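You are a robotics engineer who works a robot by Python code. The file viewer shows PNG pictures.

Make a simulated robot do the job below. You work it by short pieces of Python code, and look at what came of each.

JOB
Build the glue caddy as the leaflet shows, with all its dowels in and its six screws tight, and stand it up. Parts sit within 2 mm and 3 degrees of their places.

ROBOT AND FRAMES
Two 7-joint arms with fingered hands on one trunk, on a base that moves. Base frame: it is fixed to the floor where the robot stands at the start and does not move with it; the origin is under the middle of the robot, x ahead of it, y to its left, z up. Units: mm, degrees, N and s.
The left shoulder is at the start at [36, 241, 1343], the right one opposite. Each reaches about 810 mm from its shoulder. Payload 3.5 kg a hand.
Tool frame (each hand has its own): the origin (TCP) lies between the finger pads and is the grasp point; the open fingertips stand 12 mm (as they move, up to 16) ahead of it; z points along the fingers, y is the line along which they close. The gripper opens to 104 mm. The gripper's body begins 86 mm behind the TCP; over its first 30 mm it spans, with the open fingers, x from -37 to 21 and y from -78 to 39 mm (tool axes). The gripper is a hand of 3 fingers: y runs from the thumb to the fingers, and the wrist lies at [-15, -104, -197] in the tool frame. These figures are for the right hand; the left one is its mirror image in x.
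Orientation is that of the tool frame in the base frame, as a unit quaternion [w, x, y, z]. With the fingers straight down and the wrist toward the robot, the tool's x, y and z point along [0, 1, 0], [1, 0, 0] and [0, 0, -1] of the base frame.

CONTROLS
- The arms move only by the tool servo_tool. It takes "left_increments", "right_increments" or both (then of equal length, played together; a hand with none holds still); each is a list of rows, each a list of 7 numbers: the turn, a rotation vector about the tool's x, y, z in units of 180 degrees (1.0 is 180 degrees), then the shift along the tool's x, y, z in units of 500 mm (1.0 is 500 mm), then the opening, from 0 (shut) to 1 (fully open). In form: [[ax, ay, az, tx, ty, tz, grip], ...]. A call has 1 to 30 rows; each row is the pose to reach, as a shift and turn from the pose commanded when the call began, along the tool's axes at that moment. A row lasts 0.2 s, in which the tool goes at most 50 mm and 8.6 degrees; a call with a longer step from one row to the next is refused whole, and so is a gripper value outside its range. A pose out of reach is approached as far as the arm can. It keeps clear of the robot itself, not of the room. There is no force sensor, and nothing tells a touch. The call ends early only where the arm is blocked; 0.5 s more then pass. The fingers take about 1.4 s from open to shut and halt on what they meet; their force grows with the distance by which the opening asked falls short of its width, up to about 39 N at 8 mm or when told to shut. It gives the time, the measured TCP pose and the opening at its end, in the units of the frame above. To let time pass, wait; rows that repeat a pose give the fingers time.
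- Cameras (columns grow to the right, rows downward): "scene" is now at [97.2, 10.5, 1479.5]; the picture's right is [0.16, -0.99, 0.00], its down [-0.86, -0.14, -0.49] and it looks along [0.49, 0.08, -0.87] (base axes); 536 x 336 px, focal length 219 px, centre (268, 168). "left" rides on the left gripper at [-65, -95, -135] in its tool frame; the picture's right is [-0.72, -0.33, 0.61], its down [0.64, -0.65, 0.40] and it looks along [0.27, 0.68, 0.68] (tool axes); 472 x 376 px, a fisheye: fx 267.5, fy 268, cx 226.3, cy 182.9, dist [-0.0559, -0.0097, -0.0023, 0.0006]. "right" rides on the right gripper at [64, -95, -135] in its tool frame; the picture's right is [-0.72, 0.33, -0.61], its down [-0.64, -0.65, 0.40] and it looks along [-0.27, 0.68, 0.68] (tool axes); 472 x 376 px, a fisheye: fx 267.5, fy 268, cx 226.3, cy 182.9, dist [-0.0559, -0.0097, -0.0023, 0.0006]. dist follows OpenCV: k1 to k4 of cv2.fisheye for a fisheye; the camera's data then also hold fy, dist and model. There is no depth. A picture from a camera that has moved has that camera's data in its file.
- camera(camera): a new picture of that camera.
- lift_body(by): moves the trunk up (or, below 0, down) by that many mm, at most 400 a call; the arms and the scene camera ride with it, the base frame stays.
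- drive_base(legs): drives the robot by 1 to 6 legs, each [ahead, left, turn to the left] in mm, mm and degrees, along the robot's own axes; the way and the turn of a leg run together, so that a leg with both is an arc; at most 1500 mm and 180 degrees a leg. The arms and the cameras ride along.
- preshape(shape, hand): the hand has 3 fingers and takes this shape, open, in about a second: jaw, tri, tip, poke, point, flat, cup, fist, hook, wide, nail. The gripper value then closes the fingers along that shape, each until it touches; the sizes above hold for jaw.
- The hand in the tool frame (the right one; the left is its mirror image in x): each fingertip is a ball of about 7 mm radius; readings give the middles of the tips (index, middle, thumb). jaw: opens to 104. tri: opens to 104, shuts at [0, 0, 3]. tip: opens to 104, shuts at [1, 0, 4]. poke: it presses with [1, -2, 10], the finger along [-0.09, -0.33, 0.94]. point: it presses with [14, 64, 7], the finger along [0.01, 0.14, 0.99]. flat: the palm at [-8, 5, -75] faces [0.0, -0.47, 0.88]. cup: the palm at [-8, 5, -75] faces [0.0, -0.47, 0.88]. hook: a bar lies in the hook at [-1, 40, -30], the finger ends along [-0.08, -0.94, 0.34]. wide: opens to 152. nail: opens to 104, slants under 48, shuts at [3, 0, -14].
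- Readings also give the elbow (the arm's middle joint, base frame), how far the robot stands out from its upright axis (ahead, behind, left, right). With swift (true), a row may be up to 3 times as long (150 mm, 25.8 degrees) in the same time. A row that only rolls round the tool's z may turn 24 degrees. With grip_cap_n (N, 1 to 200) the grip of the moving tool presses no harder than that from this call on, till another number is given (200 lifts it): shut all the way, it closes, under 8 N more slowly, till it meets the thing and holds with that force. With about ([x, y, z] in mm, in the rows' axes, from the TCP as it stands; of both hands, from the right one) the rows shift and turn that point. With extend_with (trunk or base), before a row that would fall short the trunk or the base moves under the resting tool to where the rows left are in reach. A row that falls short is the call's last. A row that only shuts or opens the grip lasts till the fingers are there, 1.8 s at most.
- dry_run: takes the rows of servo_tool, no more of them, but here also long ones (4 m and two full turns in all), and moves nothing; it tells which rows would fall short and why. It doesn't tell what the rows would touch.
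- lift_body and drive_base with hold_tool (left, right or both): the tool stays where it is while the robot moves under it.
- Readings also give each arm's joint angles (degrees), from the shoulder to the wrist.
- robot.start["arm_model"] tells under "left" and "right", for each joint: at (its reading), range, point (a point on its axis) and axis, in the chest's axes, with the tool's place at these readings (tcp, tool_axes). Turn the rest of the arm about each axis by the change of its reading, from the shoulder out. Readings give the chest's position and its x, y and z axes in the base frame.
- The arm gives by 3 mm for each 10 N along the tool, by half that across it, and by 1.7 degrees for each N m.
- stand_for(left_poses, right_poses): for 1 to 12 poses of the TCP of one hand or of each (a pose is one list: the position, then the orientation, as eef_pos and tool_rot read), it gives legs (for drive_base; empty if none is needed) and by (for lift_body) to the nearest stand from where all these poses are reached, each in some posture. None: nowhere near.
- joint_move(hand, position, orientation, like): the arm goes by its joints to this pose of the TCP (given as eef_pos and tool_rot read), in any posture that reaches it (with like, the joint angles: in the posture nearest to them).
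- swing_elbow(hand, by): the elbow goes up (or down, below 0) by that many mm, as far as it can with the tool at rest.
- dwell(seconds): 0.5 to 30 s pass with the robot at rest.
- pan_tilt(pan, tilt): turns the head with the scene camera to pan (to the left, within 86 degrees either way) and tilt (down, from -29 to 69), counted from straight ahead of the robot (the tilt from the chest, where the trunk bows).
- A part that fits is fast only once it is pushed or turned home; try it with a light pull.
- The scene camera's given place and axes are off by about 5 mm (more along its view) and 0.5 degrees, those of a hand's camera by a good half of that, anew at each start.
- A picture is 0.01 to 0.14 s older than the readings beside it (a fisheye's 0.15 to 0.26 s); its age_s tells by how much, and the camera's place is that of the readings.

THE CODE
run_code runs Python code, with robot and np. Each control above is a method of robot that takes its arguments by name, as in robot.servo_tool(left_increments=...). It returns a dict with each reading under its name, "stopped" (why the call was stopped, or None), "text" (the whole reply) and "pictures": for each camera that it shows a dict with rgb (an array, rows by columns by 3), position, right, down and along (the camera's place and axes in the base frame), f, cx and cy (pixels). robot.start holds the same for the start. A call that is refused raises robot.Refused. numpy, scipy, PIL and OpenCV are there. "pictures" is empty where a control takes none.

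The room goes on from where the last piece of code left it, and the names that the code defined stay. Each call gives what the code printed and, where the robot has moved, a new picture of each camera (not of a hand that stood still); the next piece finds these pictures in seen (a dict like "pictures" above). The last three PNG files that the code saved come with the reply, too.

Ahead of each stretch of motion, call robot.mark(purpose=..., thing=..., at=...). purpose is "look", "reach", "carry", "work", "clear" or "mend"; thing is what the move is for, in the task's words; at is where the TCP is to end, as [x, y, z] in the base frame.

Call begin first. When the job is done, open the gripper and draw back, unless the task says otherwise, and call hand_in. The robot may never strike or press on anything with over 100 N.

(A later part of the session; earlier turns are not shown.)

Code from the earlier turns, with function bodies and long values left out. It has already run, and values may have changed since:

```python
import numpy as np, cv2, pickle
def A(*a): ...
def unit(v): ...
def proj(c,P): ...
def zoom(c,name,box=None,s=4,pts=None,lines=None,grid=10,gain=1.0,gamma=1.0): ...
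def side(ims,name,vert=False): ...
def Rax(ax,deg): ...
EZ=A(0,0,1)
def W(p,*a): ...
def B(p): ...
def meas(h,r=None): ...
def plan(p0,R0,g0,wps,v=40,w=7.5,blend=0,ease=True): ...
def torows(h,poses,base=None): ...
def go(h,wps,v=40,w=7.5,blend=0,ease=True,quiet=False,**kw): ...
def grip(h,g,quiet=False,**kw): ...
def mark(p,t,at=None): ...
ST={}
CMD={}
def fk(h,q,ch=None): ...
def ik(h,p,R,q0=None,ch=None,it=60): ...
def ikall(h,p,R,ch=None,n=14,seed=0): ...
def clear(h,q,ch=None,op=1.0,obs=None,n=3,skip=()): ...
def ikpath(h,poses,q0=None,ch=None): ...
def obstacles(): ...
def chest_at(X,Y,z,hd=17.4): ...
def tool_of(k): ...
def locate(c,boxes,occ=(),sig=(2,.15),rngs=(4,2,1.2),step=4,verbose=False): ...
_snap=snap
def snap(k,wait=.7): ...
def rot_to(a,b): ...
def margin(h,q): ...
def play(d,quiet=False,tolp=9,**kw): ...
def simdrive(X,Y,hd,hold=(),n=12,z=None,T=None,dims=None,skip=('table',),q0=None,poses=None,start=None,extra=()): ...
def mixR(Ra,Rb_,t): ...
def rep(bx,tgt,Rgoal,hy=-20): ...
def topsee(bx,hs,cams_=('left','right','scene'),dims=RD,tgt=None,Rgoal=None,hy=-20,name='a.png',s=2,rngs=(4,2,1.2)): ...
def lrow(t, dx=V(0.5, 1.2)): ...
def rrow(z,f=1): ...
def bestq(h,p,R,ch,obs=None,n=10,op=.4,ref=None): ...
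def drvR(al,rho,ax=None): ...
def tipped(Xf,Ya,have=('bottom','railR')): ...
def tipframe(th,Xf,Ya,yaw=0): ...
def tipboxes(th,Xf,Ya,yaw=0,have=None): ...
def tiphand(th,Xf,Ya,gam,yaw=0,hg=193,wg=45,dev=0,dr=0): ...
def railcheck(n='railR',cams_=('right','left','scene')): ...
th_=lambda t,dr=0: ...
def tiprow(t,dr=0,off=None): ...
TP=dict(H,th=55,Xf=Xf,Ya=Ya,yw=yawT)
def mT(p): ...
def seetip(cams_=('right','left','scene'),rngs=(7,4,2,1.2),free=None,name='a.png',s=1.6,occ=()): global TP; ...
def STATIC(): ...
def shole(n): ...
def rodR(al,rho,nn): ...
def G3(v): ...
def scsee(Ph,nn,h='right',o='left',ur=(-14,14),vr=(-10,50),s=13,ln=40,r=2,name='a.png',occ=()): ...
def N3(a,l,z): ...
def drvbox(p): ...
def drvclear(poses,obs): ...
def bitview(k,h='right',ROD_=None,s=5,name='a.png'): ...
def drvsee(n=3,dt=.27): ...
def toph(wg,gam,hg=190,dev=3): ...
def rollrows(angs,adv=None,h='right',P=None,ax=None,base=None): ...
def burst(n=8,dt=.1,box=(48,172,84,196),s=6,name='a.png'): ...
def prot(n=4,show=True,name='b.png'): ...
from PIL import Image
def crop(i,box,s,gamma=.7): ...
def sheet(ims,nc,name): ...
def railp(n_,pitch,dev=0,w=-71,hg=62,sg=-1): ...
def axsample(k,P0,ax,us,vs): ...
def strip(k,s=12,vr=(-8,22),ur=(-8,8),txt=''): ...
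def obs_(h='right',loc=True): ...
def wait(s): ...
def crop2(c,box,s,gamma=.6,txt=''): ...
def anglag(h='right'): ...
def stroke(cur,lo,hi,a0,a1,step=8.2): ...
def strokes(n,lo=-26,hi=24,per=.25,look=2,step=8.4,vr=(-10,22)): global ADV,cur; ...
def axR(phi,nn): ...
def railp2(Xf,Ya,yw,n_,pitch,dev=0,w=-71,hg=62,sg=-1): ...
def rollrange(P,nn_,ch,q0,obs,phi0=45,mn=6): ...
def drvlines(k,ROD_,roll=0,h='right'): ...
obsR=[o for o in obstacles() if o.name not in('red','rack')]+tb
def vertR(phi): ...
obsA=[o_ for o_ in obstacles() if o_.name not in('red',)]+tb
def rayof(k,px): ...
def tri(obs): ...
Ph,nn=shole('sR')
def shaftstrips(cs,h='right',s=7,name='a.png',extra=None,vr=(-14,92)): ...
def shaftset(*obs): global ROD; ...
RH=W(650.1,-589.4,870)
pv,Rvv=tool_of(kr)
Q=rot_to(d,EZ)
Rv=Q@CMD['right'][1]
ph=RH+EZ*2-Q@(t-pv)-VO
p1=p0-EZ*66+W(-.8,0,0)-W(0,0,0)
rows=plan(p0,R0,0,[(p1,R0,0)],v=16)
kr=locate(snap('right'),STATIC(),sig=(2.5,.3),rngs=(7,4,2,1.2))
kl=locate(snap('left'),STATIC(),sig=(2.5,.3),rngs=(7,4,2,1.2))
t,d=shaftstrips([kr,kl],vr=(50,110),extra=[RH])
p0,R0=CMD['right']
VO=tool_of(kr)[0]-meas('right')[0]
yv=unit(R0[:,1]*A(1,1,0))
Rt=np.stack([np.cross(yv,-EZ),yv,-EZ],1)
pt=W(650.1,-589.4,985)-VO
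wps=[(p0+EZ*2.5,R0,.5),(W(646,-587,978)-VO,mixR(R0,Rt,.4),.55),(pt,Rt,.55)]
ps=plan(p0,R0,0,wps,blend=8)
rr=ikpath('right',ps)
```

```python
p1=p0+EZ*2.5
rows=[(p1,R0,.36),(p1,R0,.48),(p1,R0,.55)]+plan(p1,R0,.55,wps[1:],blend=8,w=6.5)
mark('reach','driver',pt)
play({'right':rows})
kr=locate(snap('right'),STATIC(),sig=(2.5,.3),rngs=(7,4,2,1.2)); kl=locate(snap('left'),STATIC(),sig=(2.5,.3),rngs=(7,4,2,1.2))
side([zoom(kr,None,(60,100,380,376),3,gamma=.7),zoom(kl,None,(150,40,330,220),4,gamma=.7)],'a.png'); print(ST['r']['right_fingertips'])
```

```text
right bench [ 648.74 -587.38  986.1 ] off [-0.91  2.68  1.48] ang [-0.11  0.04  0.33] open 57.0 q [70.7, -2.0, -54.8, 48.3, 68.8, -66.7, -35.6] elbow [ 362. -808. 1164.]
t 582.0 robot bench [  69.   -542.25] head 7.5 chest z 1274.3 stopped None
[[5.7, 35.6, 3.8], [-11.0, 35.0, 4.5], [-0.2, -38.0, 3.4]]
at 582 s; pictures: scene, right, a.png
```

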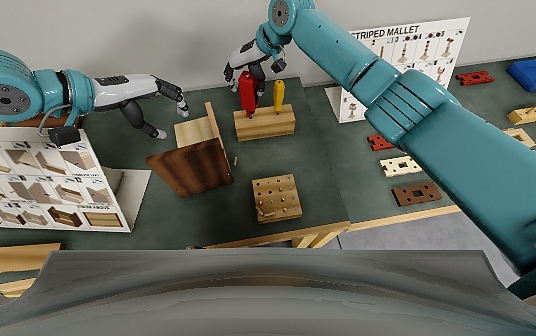

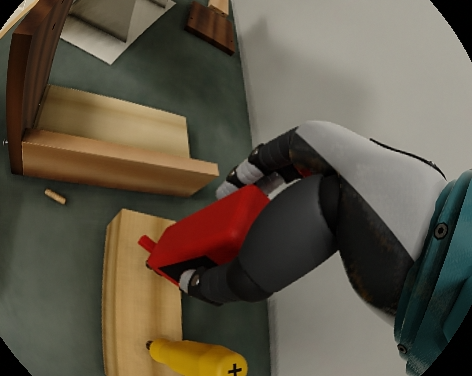

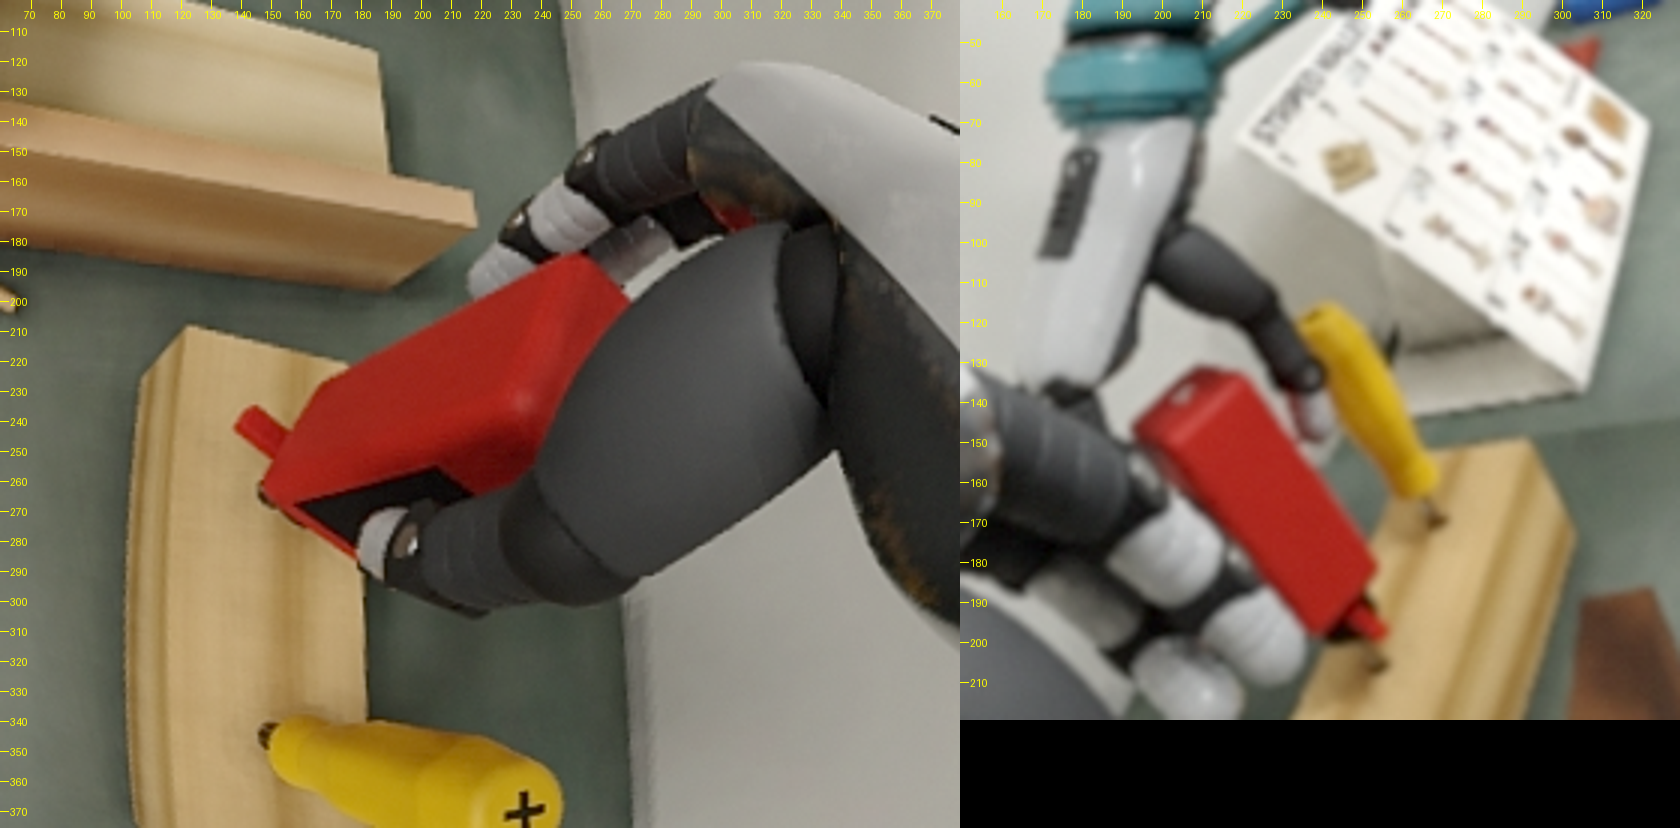

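```python
def rbox(c,R,dims,r=5):
    pts=[]; h_=A(dims)/2-r; rs=np.random.RandomState(0); U=rs.randn(160,3); U/=np.linalg.norm(U,axis=1)[:,None]
    U=np.vstack([U,np.eye(3),-np.eye(3)])
    for t in np.linspace(-1,1,5): pts.append(np.sign(U)*h_*A(1,1,0)+A(0,0,t*h_[2])+U*r)
    return c+np.vstack(pts)@R.T
import cv2
def sil(k,P,s=3):
    px=proj(k,P)*s+(s-1)/2; m=np.zeros((k['rgb'].shape[0]*s,k['rgb'].shape[1]*s),np.uint8); n=len(P)//5
    for i in range(4): cv2.fillConvexPoly(m,cv2.convexHull(np.round(px[i*n:(i+2)*n]*16).astype(np.int32)),1,shift=4)
    return m
def showsil(k,P,box,s=4):
    im=cv2.resize((255*(k['rgb']/255.)**.7).astype(np.uint8),None,fx=s,fy=s,interpolation=cv2.INTER_CUBIC); m=sil(k,P,s)
    cs,_=cv2.findContours(m,cv2.RETR_EXTERNAL,cv2.CHAIN_APPROX_NONE); cv2.drawContours(im,cs,-1,(0,255,0),1)
    return Image.fromarray(im).crop([b*s for b in box])
pv,Rvv=tool_of(kr); print(B(pv))
tip=W(650.1,-589.4,806)
def body(lx,ly,roll=0,dims=(44,33,110)):
    d=unit(EZ+Rt[:,0]*np.tan(np.radians(lx))+Rt[:,1]*np.tan(np.radians(ly))); Rb=rot_to(EZ,d)@Rax(EZ,roll)@Rt
    return rbox(tip+d*167,Rb,dims),d
P,d=body(0,0); ksn=locate(snap('scene'),STATIC(),sig=(2.5,.3),rngs=(4,2,1.2))
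side([showsil(kr,P,(120,150,310,310),4),showsil(kl,P,(170,110,290,220),5),showsil(ksn,P,(225,55,290,125),8)],'a.png')
```

```text
[ 649.79 -588.23  987.46]
at 582 s; pictures: a.png
```

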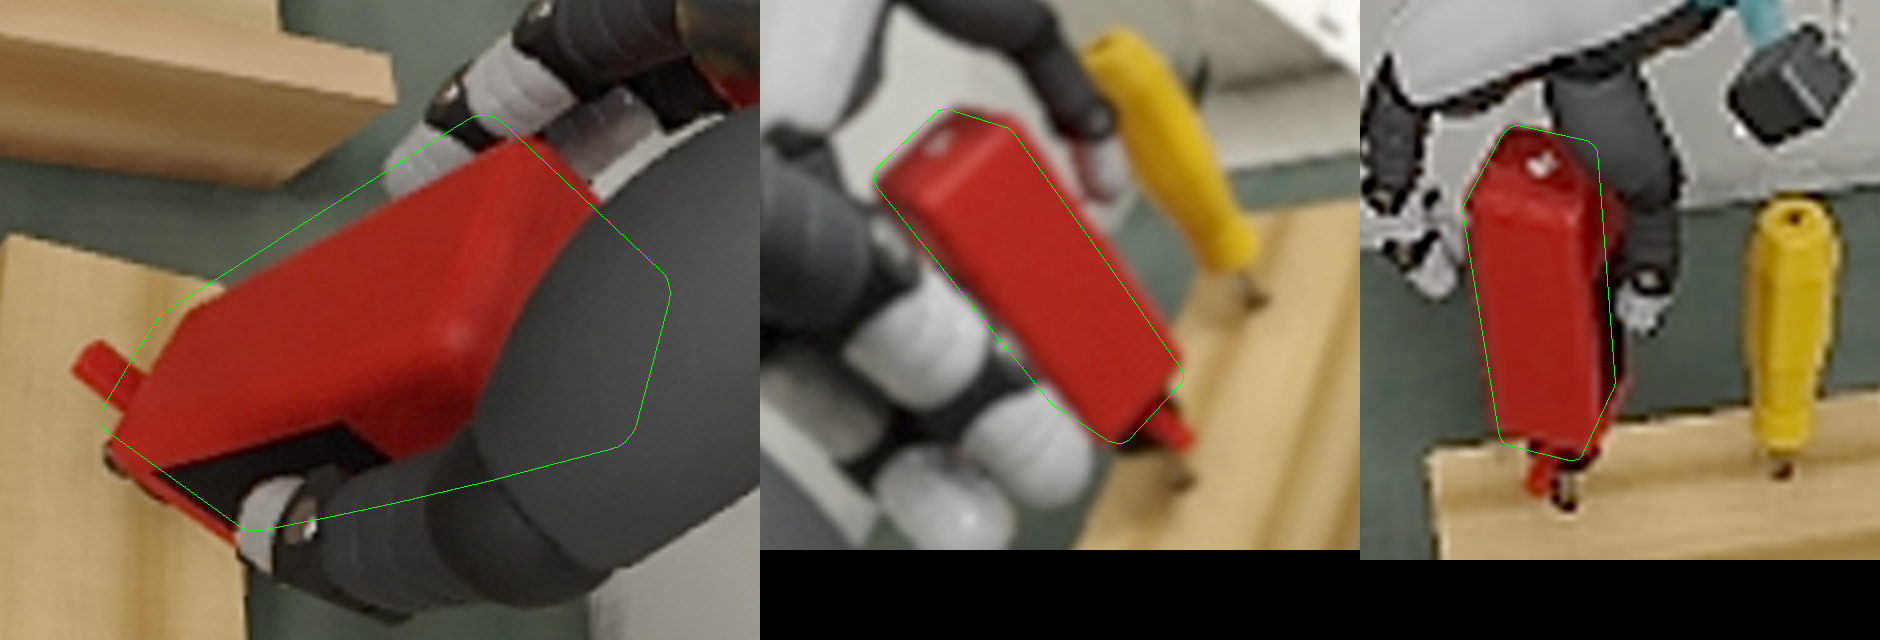

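```python
from scipy.optimize import least_squares
from scipy.spatial import ConvexHull
def outd(k,P,px):
    H_=ConvexHull(proj(k,P)); return (A(px)@H_.equations[:,:2].T+H_.equations[:,2]).max(1)
er=[(120+200/4,150+302/4),(120+350/4,150+220/4),(120+500/4,150+143/4),(120+570/4,150+172/4),(120+150/4,150+372/4),(120+112/4,150+450/4),(120+200/4,150+523/4)]
el=[(170+(900-760)/5,110+153/5),(170+(985-760)/5,110+108/5),(170+(1060-760)/5,110+172/5),(170+(1165-760)/5,110+320/5),(170+(1150-760)/5,110+405/5),(170+(900-760)/5,110+205/5)]
es=[(225+(1470-1360)/8,55+220/8),(225+(1497-1360)/8,55+420/8),(225+(1540-1360)/8,55+127/8)]
er,el,es=[A(e)-.4 for e in (er,el,es)]
def f(v):
    P,d=body(v[0],v[1],v[2],(v[3],v[4],v[5])); P=P+EZ*v[6]
    return np.r_[outd(kr,P,er),outd(kl,P,el)*.7,outd(ksn,P,es)*.7,v[2]/8,(v[3]-44)/4,(v[4]-33)/1.5,(v[5]-110)/4,v[6]/2,v[0]/5,v[1]/5]
s_=least_squares(f,[-1,-2,0,44,33,110,0]); v=s_.x; print(v.round(1),s_.fun.round(1))
P,d=body(v[0],v[1],v[2],v[3:6]); P=P+EZ*v[6]
side([showsil(kr,P,(120,150,310,310),4),showsil(kl,P,(170,110,290,220),5),showsil(ksn,P,(225,55,290,125),8)],'a.png')
```

```text
[ -0.6  -0.8  -2.   39.8  36.6 111.6   0.9] [ 1.4  0.8 -0.8  0.8 -1.5 -0.1  1.1 -1.6 -0.6  0.8  1.2 -0.  -0.4  0.2  0.2 -0.2 -0.3 -1.   2.4  0.4  0.4 -0.1 -0.2]
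at 582 s; pictures: a.png
```

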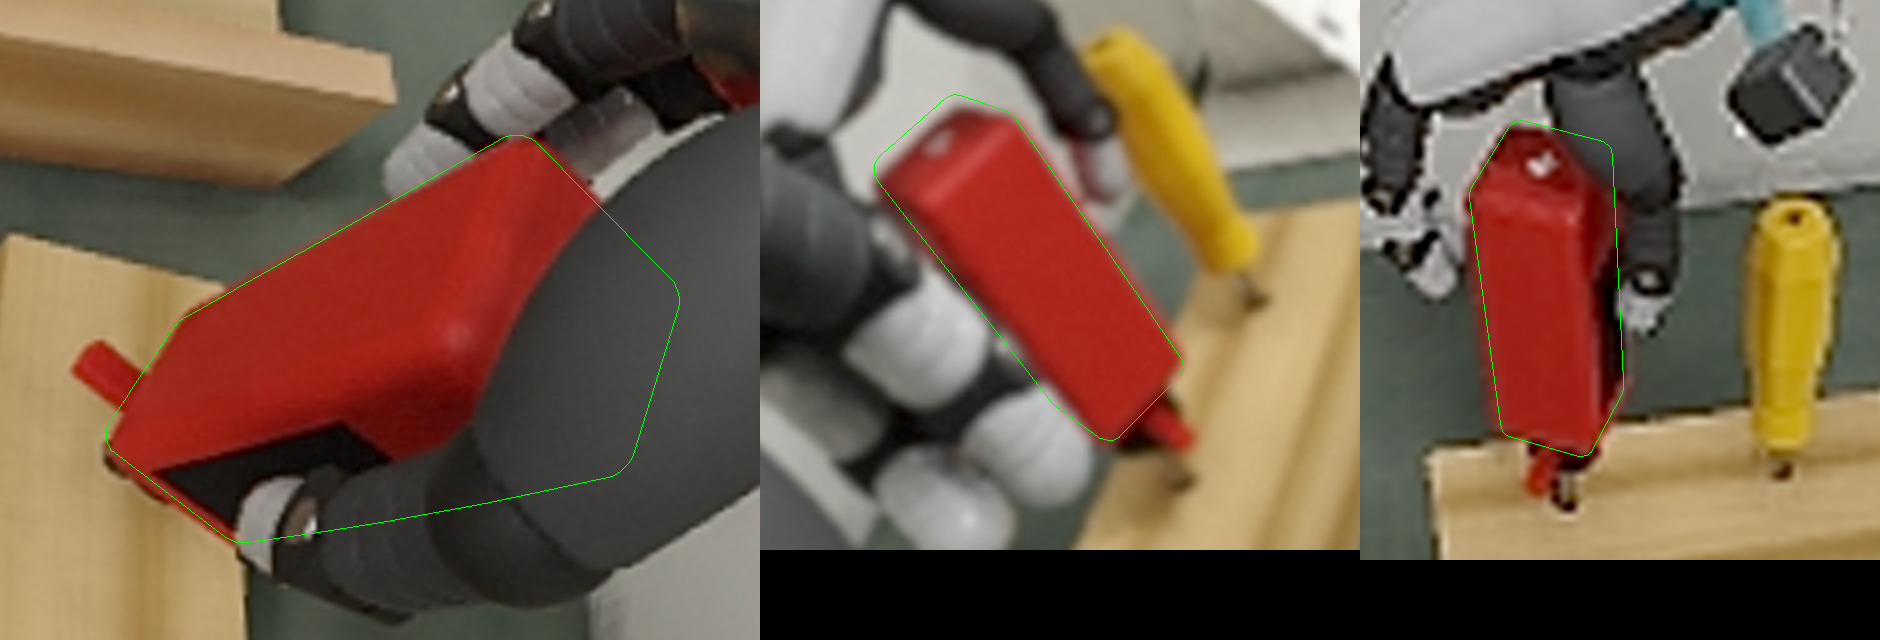

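```python
VO=pv-meas('right')[0]
pg=W(650.1,-589.4,958)+Rt[:,0]*1.5-VO
mark('reach','driver',pg)
go('right',[(pg,Rt,.42)],v=10)
kr=locate(snap('right'),STATIC(),sig=(2.5,.3),rngs=(7,4,2,1.2)); kl=locate(snap('left'),STATIC(),sig=(2.5,.3),rngs=(7,4,2,1.2))
side([zoom(kr,None,(60,100,380,376),3,gamma=.7),zoom(kl,None,(170,70,300,220),5,gamma=.7)],'a.png'); print(ST['r']['right_fingertips'],B(tool_of(kr)[0]))
```

```text
right bench [ 648.5  -588.46  956.9 ] off [ 0.78 -0.62  0.26] ang [-0.19 -0.17  0.22] open 44.6 q [70.5, -1.7, -60.7, 45.6, 73.4, -61.6, -37.2] elbow [ 361. -803. 1162.]
t 583.4 robot bench [  69.   -542.25] head 7.5 chest z 1272.5 stopped None
[[5.4, 28.5, 4.2], [-11.1, 29.0, 3.5], [-0.4, -30.9, 2.7]] [ 649.06 -586.97  959.04]
at 583 s; pictures: scene, right, a.png
```

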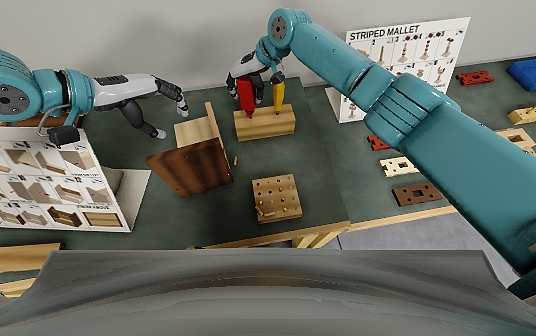

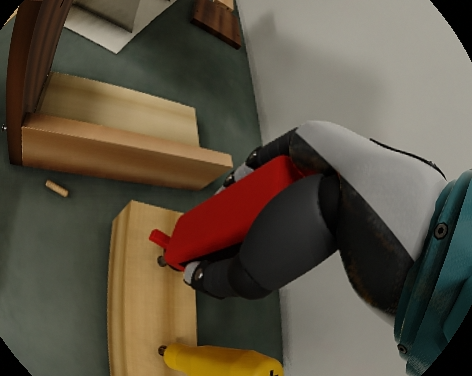

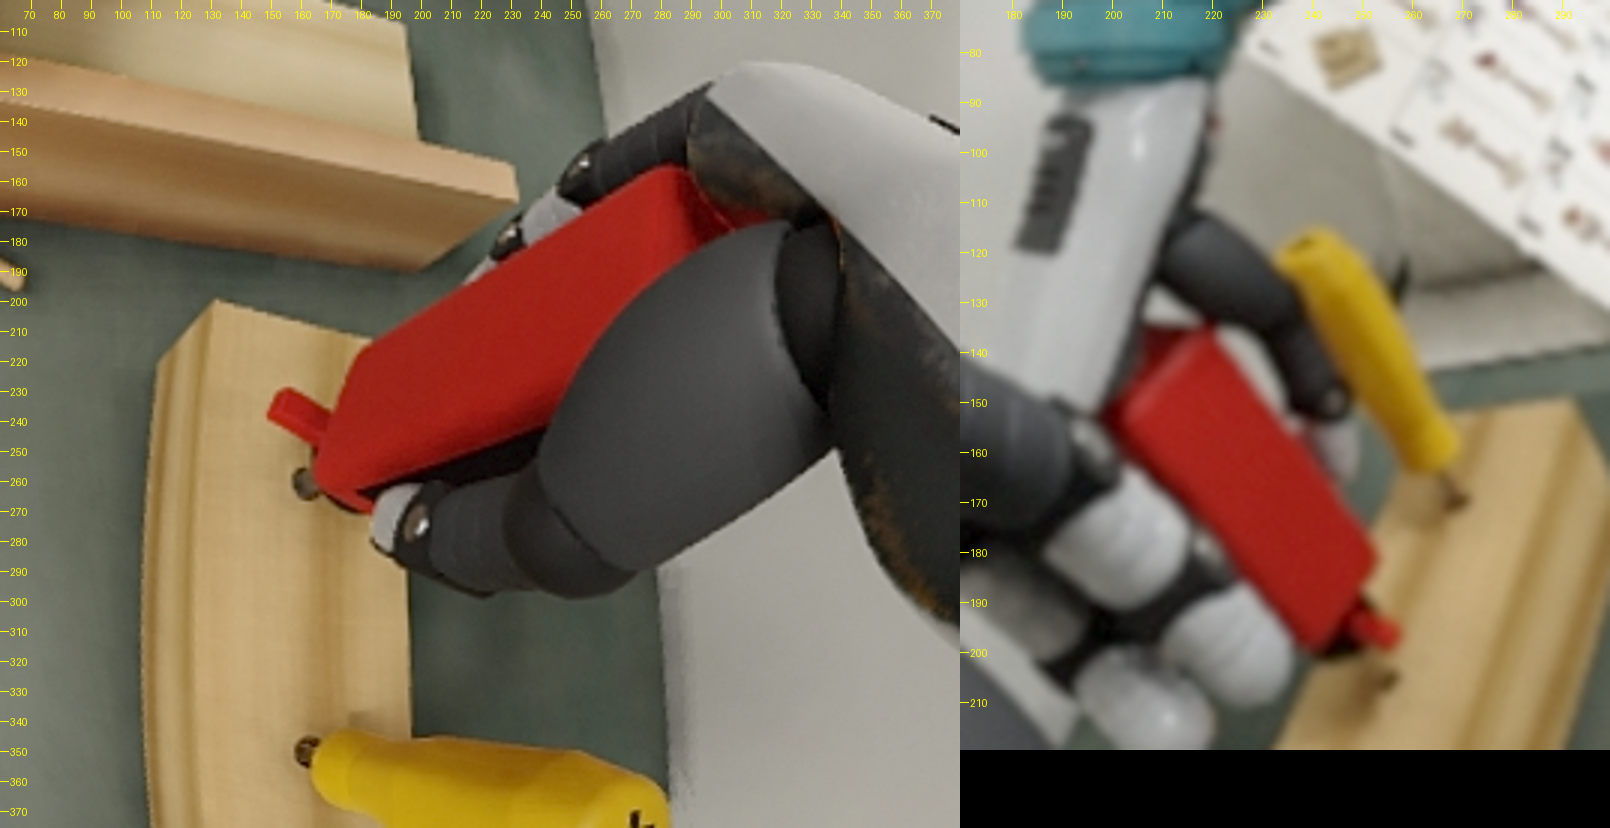

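```python
mark('reach','driver',pg-EZ*5)
grip('right',0,grip_cap_n=8,quiet=True); print(ST['r']['right_opening'],ST['r']['right_fingertips'],B(meas('right')[0]))
play({'right':[(pg-EZ*2.5,Rt,0),(pg-EZ*5,Rt,0)]})
kr=locate(snap('right'),STATIC(),sig=(2.5,.3),rngs=(7,4,2,1.2)); kl=locate(snap('left'),STATIC(),sig=(2.5,.3),rngs=(7,4,2,1.2))
side([zoom(kr,None,(60,100,380,376),3,gamma=.7),zoom(kl,None,(170,70,300,220),5,gamma=.7)],'a.png'); print(ST['r']['right_fingertips'],B(tool_of(kr)[0]))
```

```text
40.7 [[5.4, 26.0, 3.9], [-11.1, 29.0, 3.5], [0.7, -28.7, 2.4]] [ 648.56 -588.27  956.8 ]
right bench [ 647.59 -586.7   957.  ] off [-0.14  1.14  5.36] ang [ 0.02 -0.26  0.33] open 38.2 q [70.2, -1.6, -60.6, 46.0, 73.3, -61.3, -37.3] elbow [ 362. -807. 1158.]
t 584.7 robot bench [  69.   -542.25] head 7.5 chest z 1272.6 stopped None
[[7.1, 24.7, 3.6], [-10.7, 27.1, 4.6], [-0.4, -27.6, 2.7]] [ 648.57 -586.33  957.93]
at 586 s; pictures: scene, right, a.png
```

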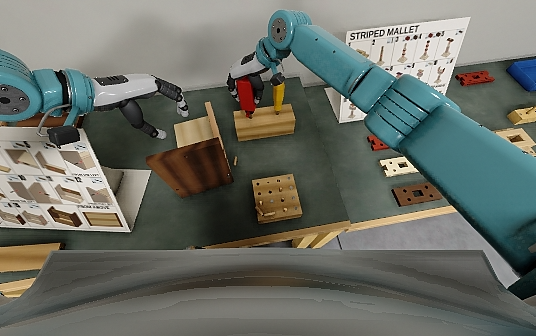

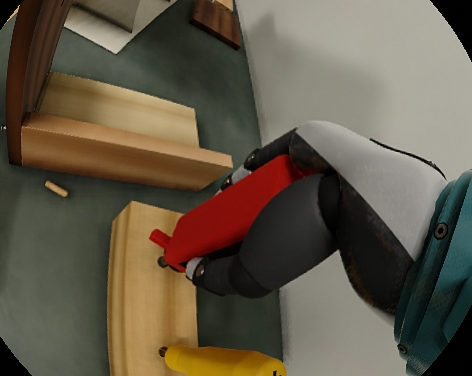

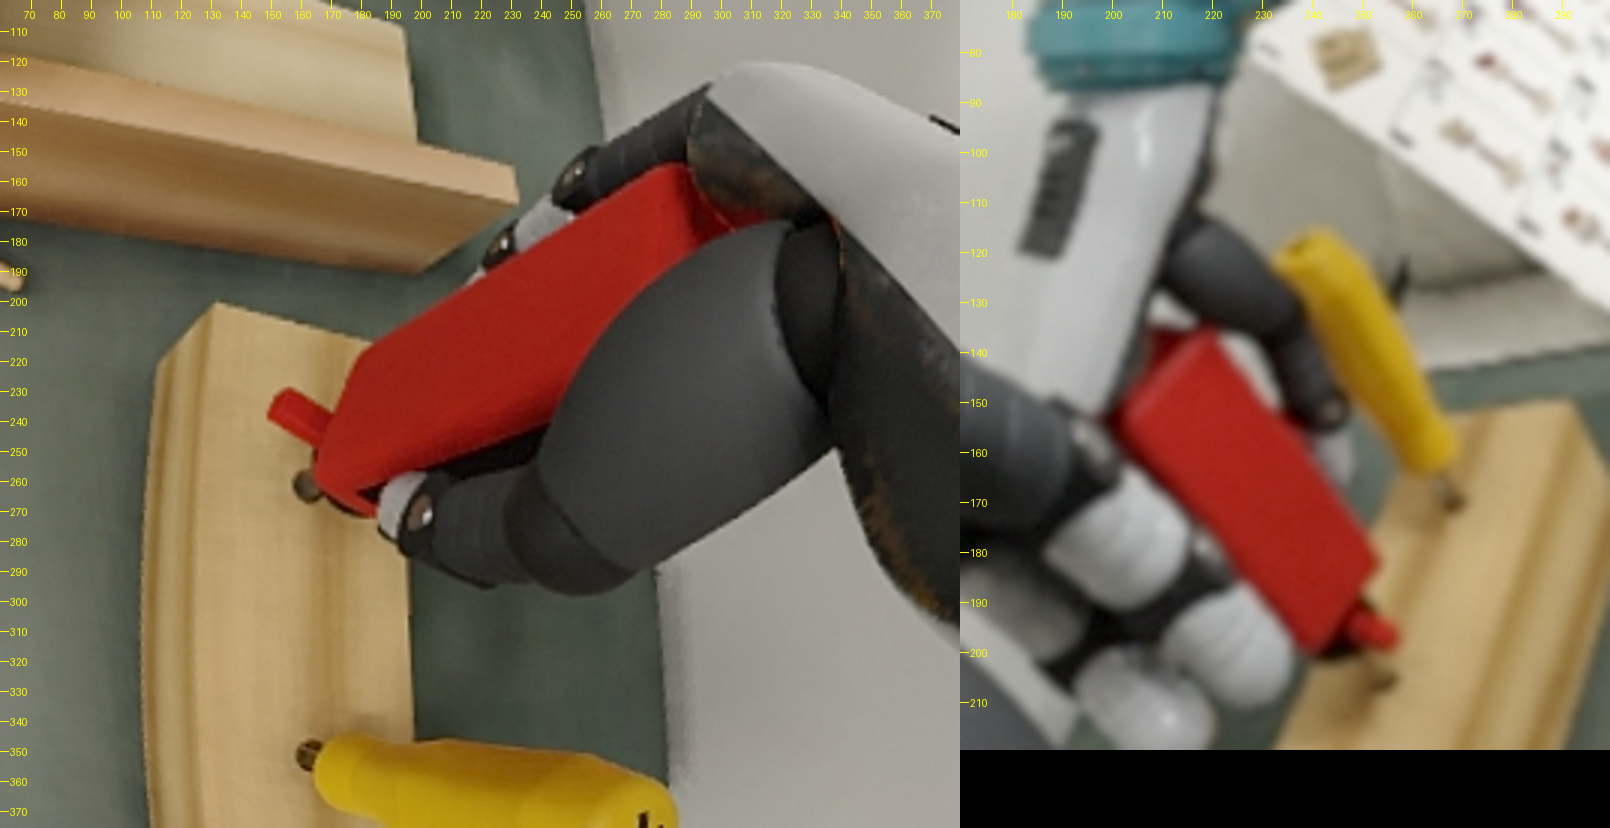

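```python
play({'right':[(pg-EZ*4,Rt,0)]*4},grip_cap_n=28); print(ST['r']['right_fingertips'])
k1=_snap('right')
pm=meas('right')[0]
mark('carry','driver',pg+EZ*90)
go('right',[(pg+EZ*90,Rt,0)],v=22); print(ST['r']['right_fingertips'])
kr=locate(snap('right'),STATIC(),sig=(2.5,.3),rngs=(7,4,2,1.2)); kl=locate(snap('left'),STATIC(),sig=(2.5,.3),rngs=(7,4,2,1.2))
side([zoom(k1,None,(100,120,340,320),3,gamma=.7),zoom(kr,None,(100,120,340,320),3,gamma=.7)],'b.png')
ROD=(A([-1.5,-2,151.]),A([0,0,-1.]))
t,d=shaftstrips([kr,kl],vr=(-26,92))
```

```text
right bench [ 649.42 -586.54  955.  ] off [1.69 1.3  2.36] ang [-0.19 -0.17  0.33] open 34.3 q [70.3, -1.8, -60.6, 45.5, 73.2, -61.3, -37.3] elbow [ 360. -807. 1162.]
t 589.3 robot bench [  69.   -542.25] head 7.5 chest z 1272.5 stopped None
[[4.5, 24.1, 3.8], [-10.2, 25.9, 3.9], [0.7, -26.5, 3.1]]
right bench [ 649.  -586.2 1047.5] off [1.27 1.64 0.86] ang [-0.12  0.3   0.22] open 33.7 q [78.3, 0.6, -59.7, 52.8, 75.8, -69.9, -29.2] elbow [ 373. -821. 1200.]
t 591.0 robot bench [  69.   -542.25] head 7.5 chest z 1272.8 stopped None
[[4.5, 24.1, 3.8], [-10.2, 25.9, 3.9], [-0.1, -25.7, 2.8]]
at 591 s; pictures: scene, right, b.png, a.png
```

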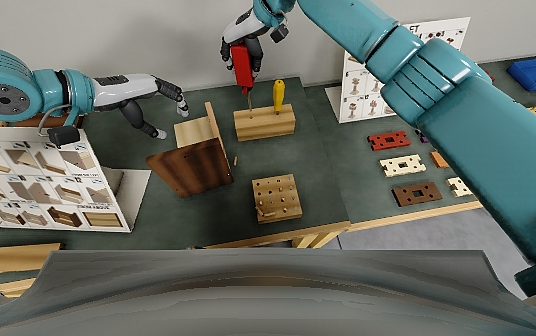

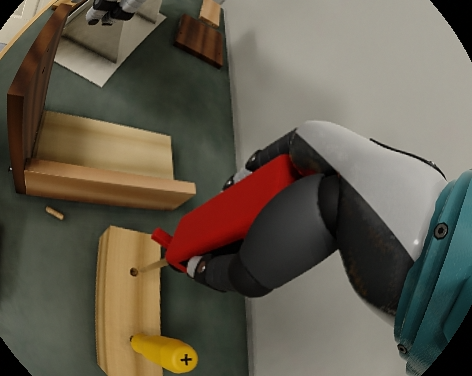

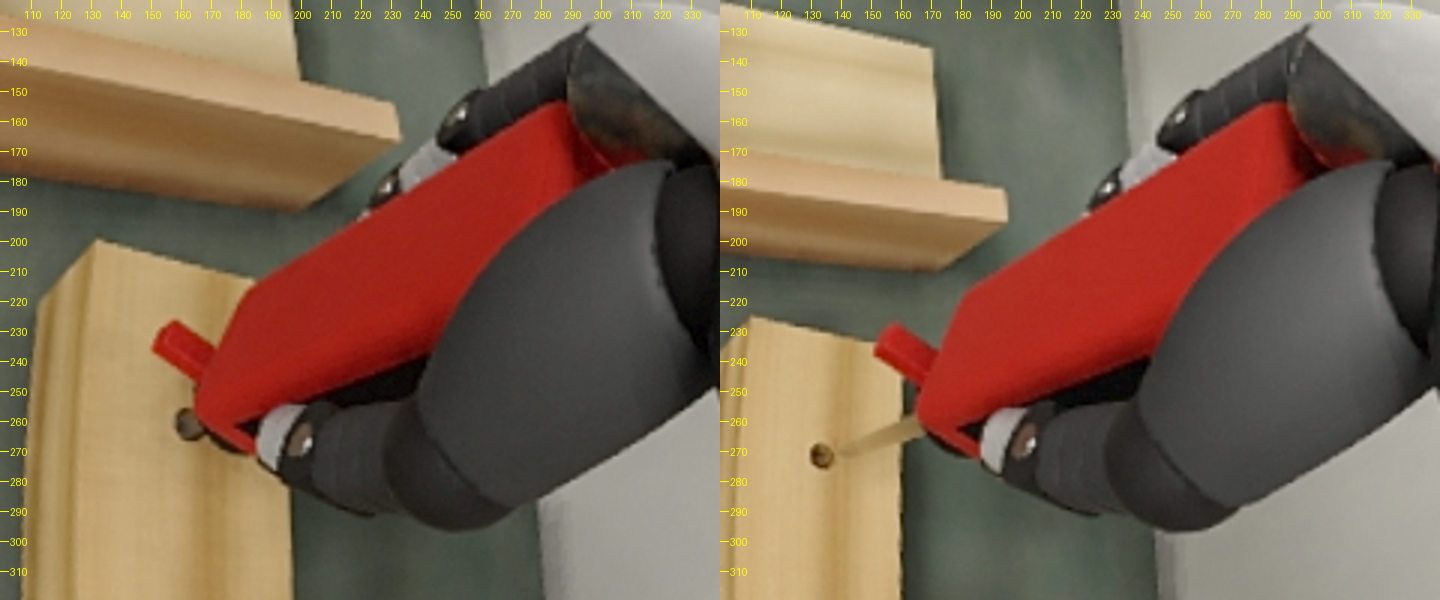

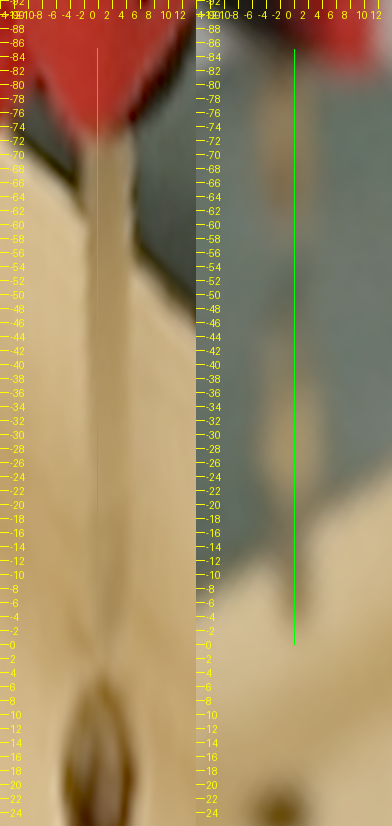

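```python
t,d=shaftset((.9,1.5,None),(0,-1,1))
tb=tipboxes(90,TP['Xf'],TP['Ya'],TP['yw']); obsL=[o for o in obstacles() if o.name not in('red','table')]+[tb[0]]
qL=A(ST['r']['left_joint angles'])
for n_ in (160,190,215):
    for pitch,dev in ((0,0),(0,-8),(12,-8)):
        p,R=railp(n_,pitch,dev); q,ep,ea=ik('left',p,R,A([56,32,-48,45,98,-64,-80.])); print(n_,pitch,dev,round(ep,1),round(margin('left',q)),q.round(),clear('left',q,None,.42,obsL,n=3))
def toolR(phi,nn):
    R_=axR(phi,nn); return rot_to(R_@-ROD[1],nn)@R_
r_=rollrange(Ph-nn*157,nn,None,A([31,10,-85,100,-10,-35,-89.]),[o for o in obstacles() if o.name in('table','block')]); print(r_)
```

```text
ROD [ -2.4  -2.2 150.8] [-0.02  0.01 -1.  ]
160 0 0 0.0 56 [ 53.  33. -58.  70.  85. -58. -52.] [(3, 'fore', 'leaf'), (16, 'fing', 'rack'), (54, 'cam', 'side')]
160 0 -8 0.1 57 [ 49.  34. -52.  69.  92. -56. -61.] [(-11, 'fore', 'leaf'), (23, 'fing', 'rack'), (54, 'cam', 'side')]
160 12 -8 0.1 62 [ 45.  39. -54.  81.  82. -45. -57.] [(-5, 'fore', 'leaf'), (22, 'fing', 'rack'), (30, 'cam', 'side')]
190 0 0 0.0 51 [ 57.  28. -57.  58.  87. -61. -60.] [(8, 'fore', 'leaf'), (18, 'fing', 'rack'), (63, 'upper', 'leaf')]
190 0 -8 0.0 52 [ 53.  29. -51.  57.  94. -59. -68.] [(-8, 'fore', 'leaf'), (26, 'fing', 'rack'), (65, 'fore', 'side')]
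190 12 -8 0.0 58 [ 48.  35. -53.  72.  86. -47. -65.] [(-11, 'fore', 'leaf'), (25, 'fing', 'rack'), (57, 'fore', 'side')]
215 0 0 0.0 43 [ 61.  23. -56.  45.  90. -62. -68.] [(21, 'fing', 'rack'), (23, 'fore', 'leaf'), (58, 'upper', 'leaf')]
215 0 -8 0.0 42 [ 57.  24. -50.  44.  96. -62. -76.] [(3, 'fore', 'leaf'), (29, 'fing', 'rack'), (59, 'upper', 'leaf')]
215 12 -8 0.0 55 [ 51.  32. -52.  63.  89. -50. -71.] [(-12, 'fore', 'leaf'), (28, 'fing', 'rack'), (63, 'fore', 'side')]
([-75, 180], array([ -5.23,  21.87, -76.06, 110.93, -54.  , -37.04, -71.45]))
at 591 s; pictures: none, as the robot has not moved
```

```python
pL,RL=CMD['left']
for n_,pitch,dev in ((200,0,0),(215,0,0),(215,0,5),(200,0,6),(215,-8,3),(170,0,8)):
    p,R=railp(n_,pitch,dev); wL=[(p+EZ*150-nn*30,mixR(RL,R,.85),.42),(p+EZ*50,R,.42)]
    ps=plan(pL,RL,.45,wL+[(p,R,.42)],blend=20); rl=ikpath('left',ps); w={}
    for r in rl:
        for d_,a_,b_ in clear('left',r[0],None,.42,obsL,n=4): w[(a_,b_)]=min(d_,w.get((a_,b_),999))
    print(n_,pitch,dev,round(max(r[1] for r in rl),1),round(min(margin('left',r[0]) for r in rl)),rl[-1][0].round(),B(fk('left',rl[-1][0])[2][3]).round(),sorted((v,k_) for k_,v in w.items())[:4])
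pR,RR=CMD['right']
for phi in (40,60,80):
    Re=toolR(phi,nn); pe=Ph-nn*30-Re@ROD[0]
    wR=[(W(560,-610,1060),mixR(RR,Re,.15),0),(W(380,-600,990),mixR(RR,Re,.65),0),(pe-nn*15+W(0,-15,20)-W(0,0,0),Re,0),(pe,Re,0)]
    ps=plan(pR,RR,0,wR,blend=40); rr=ikpath('right',ps)
    print(phi,round(max(r[1] for r in rr),1),round(min(margin('right',r[0]) for r in rr)),rr[-1][0].round(),drvclear(ps[2:],[o_ for o_ in obstacles() if o_.name!='red']+tb),min(clear('right',r[0],None,.35,obsA,n=2)[0] for r in rr))
```

```text
200 0 0 0.1 17 [ 56.  25. -49.  53.  82. -64. -63.] [ 410. -254. 1108.] [(13, ('fore', 'leaf')), (19, ('fing', 'rack')), (56, ('thumb', 'side')), (59, ('upper', 'leaf'))]
215 0 0 0.1 18 [ 59.  22. -49.  45.  83. -65. -68.] [ 419. -270. 1117.] [(21, ('fing', 'rack')), (23, ('fore', 'leaf')), (56, ('thumb', 'side')), (58, ('upper', 'leaf'))]
215 0 5 0.1 17 [ 61.  20. -52.  44.  79. -66. -64.] [ 425. -280. 1123.] [(16, ('fing', 'rack')), (35, ('fore', 'leaf')), (56, ('thumb', 'side')), (59, ('upper', 'leaf'))]
200 0 6 0.2 17 [ 58.  23. -53.  52.  78. -66. -58.] [ 417. -264. 1116.] [(14, ('fing', 'rack')), (28, ('fore', 'leaf')), (56, ('thumb', 'side')), (58, ('upper', 'leaf'))]
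215 -8 3 1.5 9 [ 70.   9. -49.  11.  86. -72. -80.] [ 445. -342. 1164.] [(19, ('fing', 'rack')), (54, ('fore', 'leaf')), (57, ('thumb', 'side')), (63, ('elbow', 'leaf'))]
170 0 8 0.1 16 [ 55.  27. -55.  65.  74. -67. -49.] [ 406. -243. 1106.] [(9, ('fing', 'rack')), (22, ('fore', 'leaf')), (55, ('thumb', 'side')), (59, ('fore', 'side'))]
40 0.1 2 [  47.    4. -139.  112.  -38.  -87.  -30.] [(11, 'block'), (26, 'side'), (29, 'table'), (40, 'rack')] (26, 'fing', 'table')
60 2.0 1 [  33.   20. -124.  109.  -63.  -64.  -18.] [(11, 'block'), (26, 'side'), (29, 'table'), (39, 'rack')] (33, 'fing', 'table')
80 0.2 1 [  17.   27. -105.  102.  -94.  -46.   11.] [(11, 'block'), (26, 'side'), (29, 'table'), (38, 'rack')] (43, 'fing', 'table')
at 591 s; pictures: none, as the robot has not moved
```

```python
def showq(h,ps,every=2,**k):
    rr=ikpath(h,ps,**k)
    for i,(r,p_) in enumerate(zip(rr,ps)):
        if i%every==0 or i==len(ps)-1: print(i,B(p_[0]).round(),r[0].round(),round(r[1],1),round(margin(h,r[0])),B(fk(h,r[0],k.get('ch'))[2][3]).round())
    return rr
Re=toolR(45,nn); pe=Ph-nn*30-Re@ROD[0]
wR=[(W(560,-610,1060),mixR(RR,Re,.15),0),(W(380,-600,990),mixR(RR,Re,.65),0),(pe-nn*15+W(0,-15,20)-W(0,0,0),Re,0),(pe,Re,0)]
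ps=plan(pR,RR,0,wR,blend=40); showq('right',ps)
for s_ in ikall('right',pe,Re,n=16): print(round(s_[0]),s_[1].round(),B(fk('right',s_[1])[2][3]).round())
print(robot.dry_run(right_increments=torows('right',ps))['text'])
```

```text
0 [ 630. -592. 1049.] [ 76.   6. -61.  65.  73. -70. -25.] 0.1 29 [ 366. -846. 1189.]
2 [ 564. -607. 1056.] [ 73.  18. -65.  95.  65. -72. -17.] 0.0 41 [ 342. -905. 1174.]
4 [ 516. -608. 1043.] [ 71.  23. -70. 113.  54. -72. -14.] 0.0 31 [ 327. -928. 1163.]
6 [ 473. -605. 1026.] [ 68.  25. -77. 126.  40. -74. -14.] 0.0 18 [ 315. -938. 1150.]
8 [ 429. -603. 1009.] [ 65.  26. -87. 137.  24. -78. -15.] 0.0 7 [ 304. -940. 1133.]
10 [ 386. -599.  990.] [  61.   25. -100.  143.    4.  -83.  -19.] 0.0 1 [ 292. -934. 1110.]
12 [ 348. -583.  955.] [  55.   22. -115.  140.  -18.  -85.  -24.] 0.0 4 [ 277. -915. 1079.]
14 [ 312. -564.  915.] [  50.   17. -128.  131.  -35.  -85.  -28.] 0.0 13 [ 262. -891. 1051.]
16 [ 283. -542.  874.] [  45.   11. -137.  118.  -45.  -84.  -31.] 0.0 10 [ 249. -863. 1030.]
18 [ 289. -527.  854.] [  44.    9. -136.  111.  -45.  -82.  -29.] 0.1 11 [ 246. -848. 1025.]
33 [ -6.  25. -79. 111. 120.  37. 114.] [  15. -882.  989.]
33 [-25.  18. -58. 111. -51. -20. -90.] [ -62. -836. 1007.]
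33 [-11.  24. -73. 111. -59. -33. -71.] [  -6. -873.  992.]
33 [ -29.   15.  -53.  111.  -44.  -17. -101.] [ -77. -821. 1013.]
32 [-27.  16. -55. 112. -47. -18. -96.] [ -70. -828. 1010.]
27 [  30.   19. -120.  111.  -52.  -68.  -41.] [ 179. -885. 1001.]
22 [ -44.   -1.  -34.  111. -141.   15.  -20.] [-125. -732. 1055.]
14 [ -49.   -9.  -27.  111. -127.   22.  -42.] [-129. -691. 1075.]
10 [ -51.  -13.  -24.  111. -124.   26.  -48.] [-128. -673. 1084.]
4 [-35.  10. -45. 111. 160.  12.  49.] [-100. -791. 1026.]
1 [-54. -22. -18. 111.  59. -34. 121.] [-119. -634. 1104.]
1 [ -40.    4.  -39.  111.   15.  -12. -171.] [-115. -761. 1040.]
1 [ -54.  -22.  -18.  111. -121.   35.  -59.] [-119. -633. 1105.]
1 [ -40.    4.  -39.  111.   15.  -12. -171.] [-115. -761. 1040.]
right hand would fall short: row 11, 12, 13, 14, 15, 16, 17, 18, 19 (row 11: the arm would meet the robot's body; short by 23.0 mm and 7.0 degrees; no clear posture reaches the last pose from here; it does with the base 0.0 mm ahead and 100.0 to the left; it does with the tool turned by [0.0, 0.0, 15.0] degrees about the base axes; with extend_with the robot looks for a place from which the rows are in reach)
right fingertips at the last pose, as now bent (base frame): [[432.0, -403.0, 835.0], [426.0, -391.0, 845.0], [445.0, -432.0, 874.0]]
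at 591 s; pictures: scene
```

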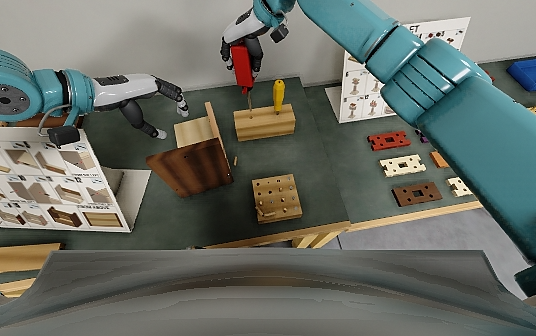

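```python
import re
def relto(poses,X,Y,hd,z=None):
    x,y,h0=ST['r']['robot x, y, heading']; dz=0 if z is None else ST['r']['chest position'][2]-z
    Q=Rax(EZ,h0-hd); o1=W(X,Y,0); o0=A(x,y,0)
    return [(o0+Q@(p-o1)+EZ*dz,Q@R,g) for p,R,g in poses]
def drytxt(h,poses):
    t=robot.dry_run(**{h+'_increments':torows(h,poses)})['text'].split('\n')[0]; return t
def shortrows(t):
    m=re.search(r'short: row ([\d, ]+)\(row \d+: ([^;]*);',t); return (m.group(1),m.group(2)) if m else 'ok'
print(ST['r']['robot x, y, heading'],B(A(*ST['r']['robot x, y, heading'][:2],0)))
def tipose(phi,dep,Ph_=None):
    R_=toolR(phi,nn); return ((Ph if Ph_ is None else Ph_)+nn*dep-R_@ROD[0],R_,0)
for X,Y,hd,z in [(-60,-420,-16,1240),(-60,-420,-4,1272),(-100,-500,-4,1240),(-100,-500,-16,1240),(-140,-500,-16,1240),(-20,-420,-4,1290),(-100,-420,-10,1240),(-60,-500,-4,1240)]:
    p0_=tipose(60,-30); up=(p0_[0]+EZ*80+nn*120,mixR(RR,p0_[1],.7),0)
    seq=[up,p0_]+[tipose(ph,-5) for ph in (60,80,100,120,140,160,140,100,60,40,20,0,-20,-40,-60)]
    print((X,Y,hd,z),shortrows(drytxt('right',relto(seq,X,Y,hd,z))))
```

```text
[228.0, -496.8, 7.5] [  69.   -542.25    0.  ]
(-60, -420, -16, 1240) ('16, 17 ', "the arm would meet the robot's body")
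(-60, -420, -4, 1272) ('17 ', "the arm would meet the robot's body")
(-100, -500, -4, 1240) ('17 ', "the arm would meet the robot's body")
(-100, -500, -16, 1240) ('7, 8, 9, 16, 17 ', "the arm would meet the robot's body")
(-140, -500, -16, 1240) ('1, 7, 8, 9, 10, 16, 17 ', 'the arm would meet the other arm')
(-20, -420, -4, 1290) ('17 ', "the arm would meet the robot's body")
(-100, -420, -10, 1240) ('16, 17 ', "the arm would meet the robot's body")
(-60, -500, -4, 1240) ('17 ', "the arm would meet the robot's body")
at 591 s; pictures: scene
```

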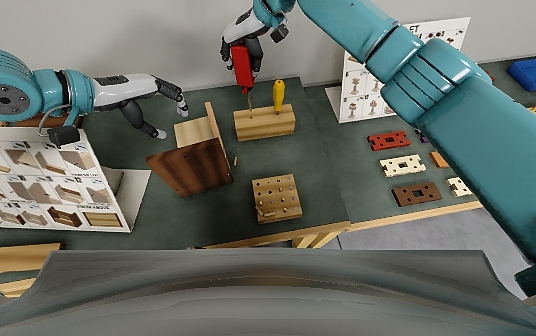

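```python
SX,SY,SH=-45,-470,-4
simdrive(SX,SY,SH,hold=('left',),skip=('table','red'),extra=tb)
ch=chest_at(SX,SY,1272.5,SH)
ql,ep,ea=ik('left',*CMD['left'],A(ST['r']['left_joint angles']),chest_at(30,-517,1272,3.5)); ql,ep,ea=ik('left',*CMD['left'],ql,chest_at(-10,-492,1272,-.3)); ql,ep,ea=ik('left',*CMD['left'],ql,ch); print(ql.round())
for n_,pitch,dev in ((200,20,0),(200,12,0),(180,12,0),(170,20,0),(215,20,3),(160,10,0)):
    p,R=railp(n_,pitch,dev); wL=[(p+EZ*150-nn*30,mixR(RL,R,.85),.42),(p+EZ*50,R,.42)]
    ps=plan(pL,RL,.45,wL+[(p,R,.42)],blend=20); rl=ikpath('left',ps,q0=ql,ch=ch); w={}
    for r in rl:
        for d_,a_,b_ in clear('left',r[0],ch,.42,obsL,n=4): w[(a_,b_)]=min(d_,w.get((a_,b_),999))
    print(n_,pitch,dev,round(max(r[1] for r in rl),1),round(min(margin('left',r[0]) for r in rl)),rl[-1][0].round(),B(fk('left',rl[-1][0],ch)[2][3]).round(),sorted((v,k_) for k_,v in w.items())[:4])
seq=[up,p0_]+[tipose(ph,-5) for ph in (60,80,100,120,140,160,140,100,60,40,20,0,-20,-40,-60)]
print(shortrows(drytxt('right',relto(seq,SX,SY,SH))))
```

```text
left (48, 'thumb', 'side', 0.0) part (999,) ik 0.1 margin 13 end [ 501. -423. 1063.]
right (57, 'thumb', 'yellow', 0.0) part (999,) ik 0 margin 999 end [ 513. -630. 1048.]
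[ 41.  62. -31. 114.  74. -56.  13.]
200 20 0 0.1 33 [ 58.  24. -47.  42.  74. -46. -70.] [ 349. -254. 1117.] [(17, ('fing', 'rack')), (37, ('fore', 'leaf')), (39, ('fore', 'side')), (51, ('cam', 'side'))]
200 12 0 0.2 9 [ 69.  13. -42.  11.  83. -52. -88.] [ 366. -318. 1162.] [(18, ('fing', 'rack')), (53, ('fore', 'leaf')), (55, ('thumb', 'side')), (63, ('fore', 'side'))]
180 12 0 0.1 33 [ 60.  23. -46.  39.  78. -53. -69.] [ 353. -261. 1123.] [(16, ('fing', 'rack')), (40, ('fore', 'leaf')), (45, ('fore', 'side')), (47, ('cam', 'side'))]
170 20 0 0.0 32 [ 53.  30. -50.  58.  69. -45. -57.] [ 338. -222. 1104.] [(14, ('fing', 'rack')), (21, ('cam', 'side')), (29, ('fore', 'side')), (37, ('fore', 'leaf'))]
215 20 3 0.1 29 [ 63.  19. -47.  31.  74. -46. -74.] [ 358. -284. 1134.] [(16, ('fing', 'rack')), (48, ('fore', 'side')), (53, ('fore', 'leaf')), (55, ('thumb', 'side'))]
160 10 0 0.1 33 [ 57.  26. -47.  47.  77. -54. -63.] [ 347. -244. 1114.] [(15, ('fing', 'rack')), (31, ('cam', 'side')), (37, ('fore', 'leaf')), (41, ('fore', 'side'))]
('17 ', "the arm would meet the robot's body")
at 591 s; pictures: scene
```

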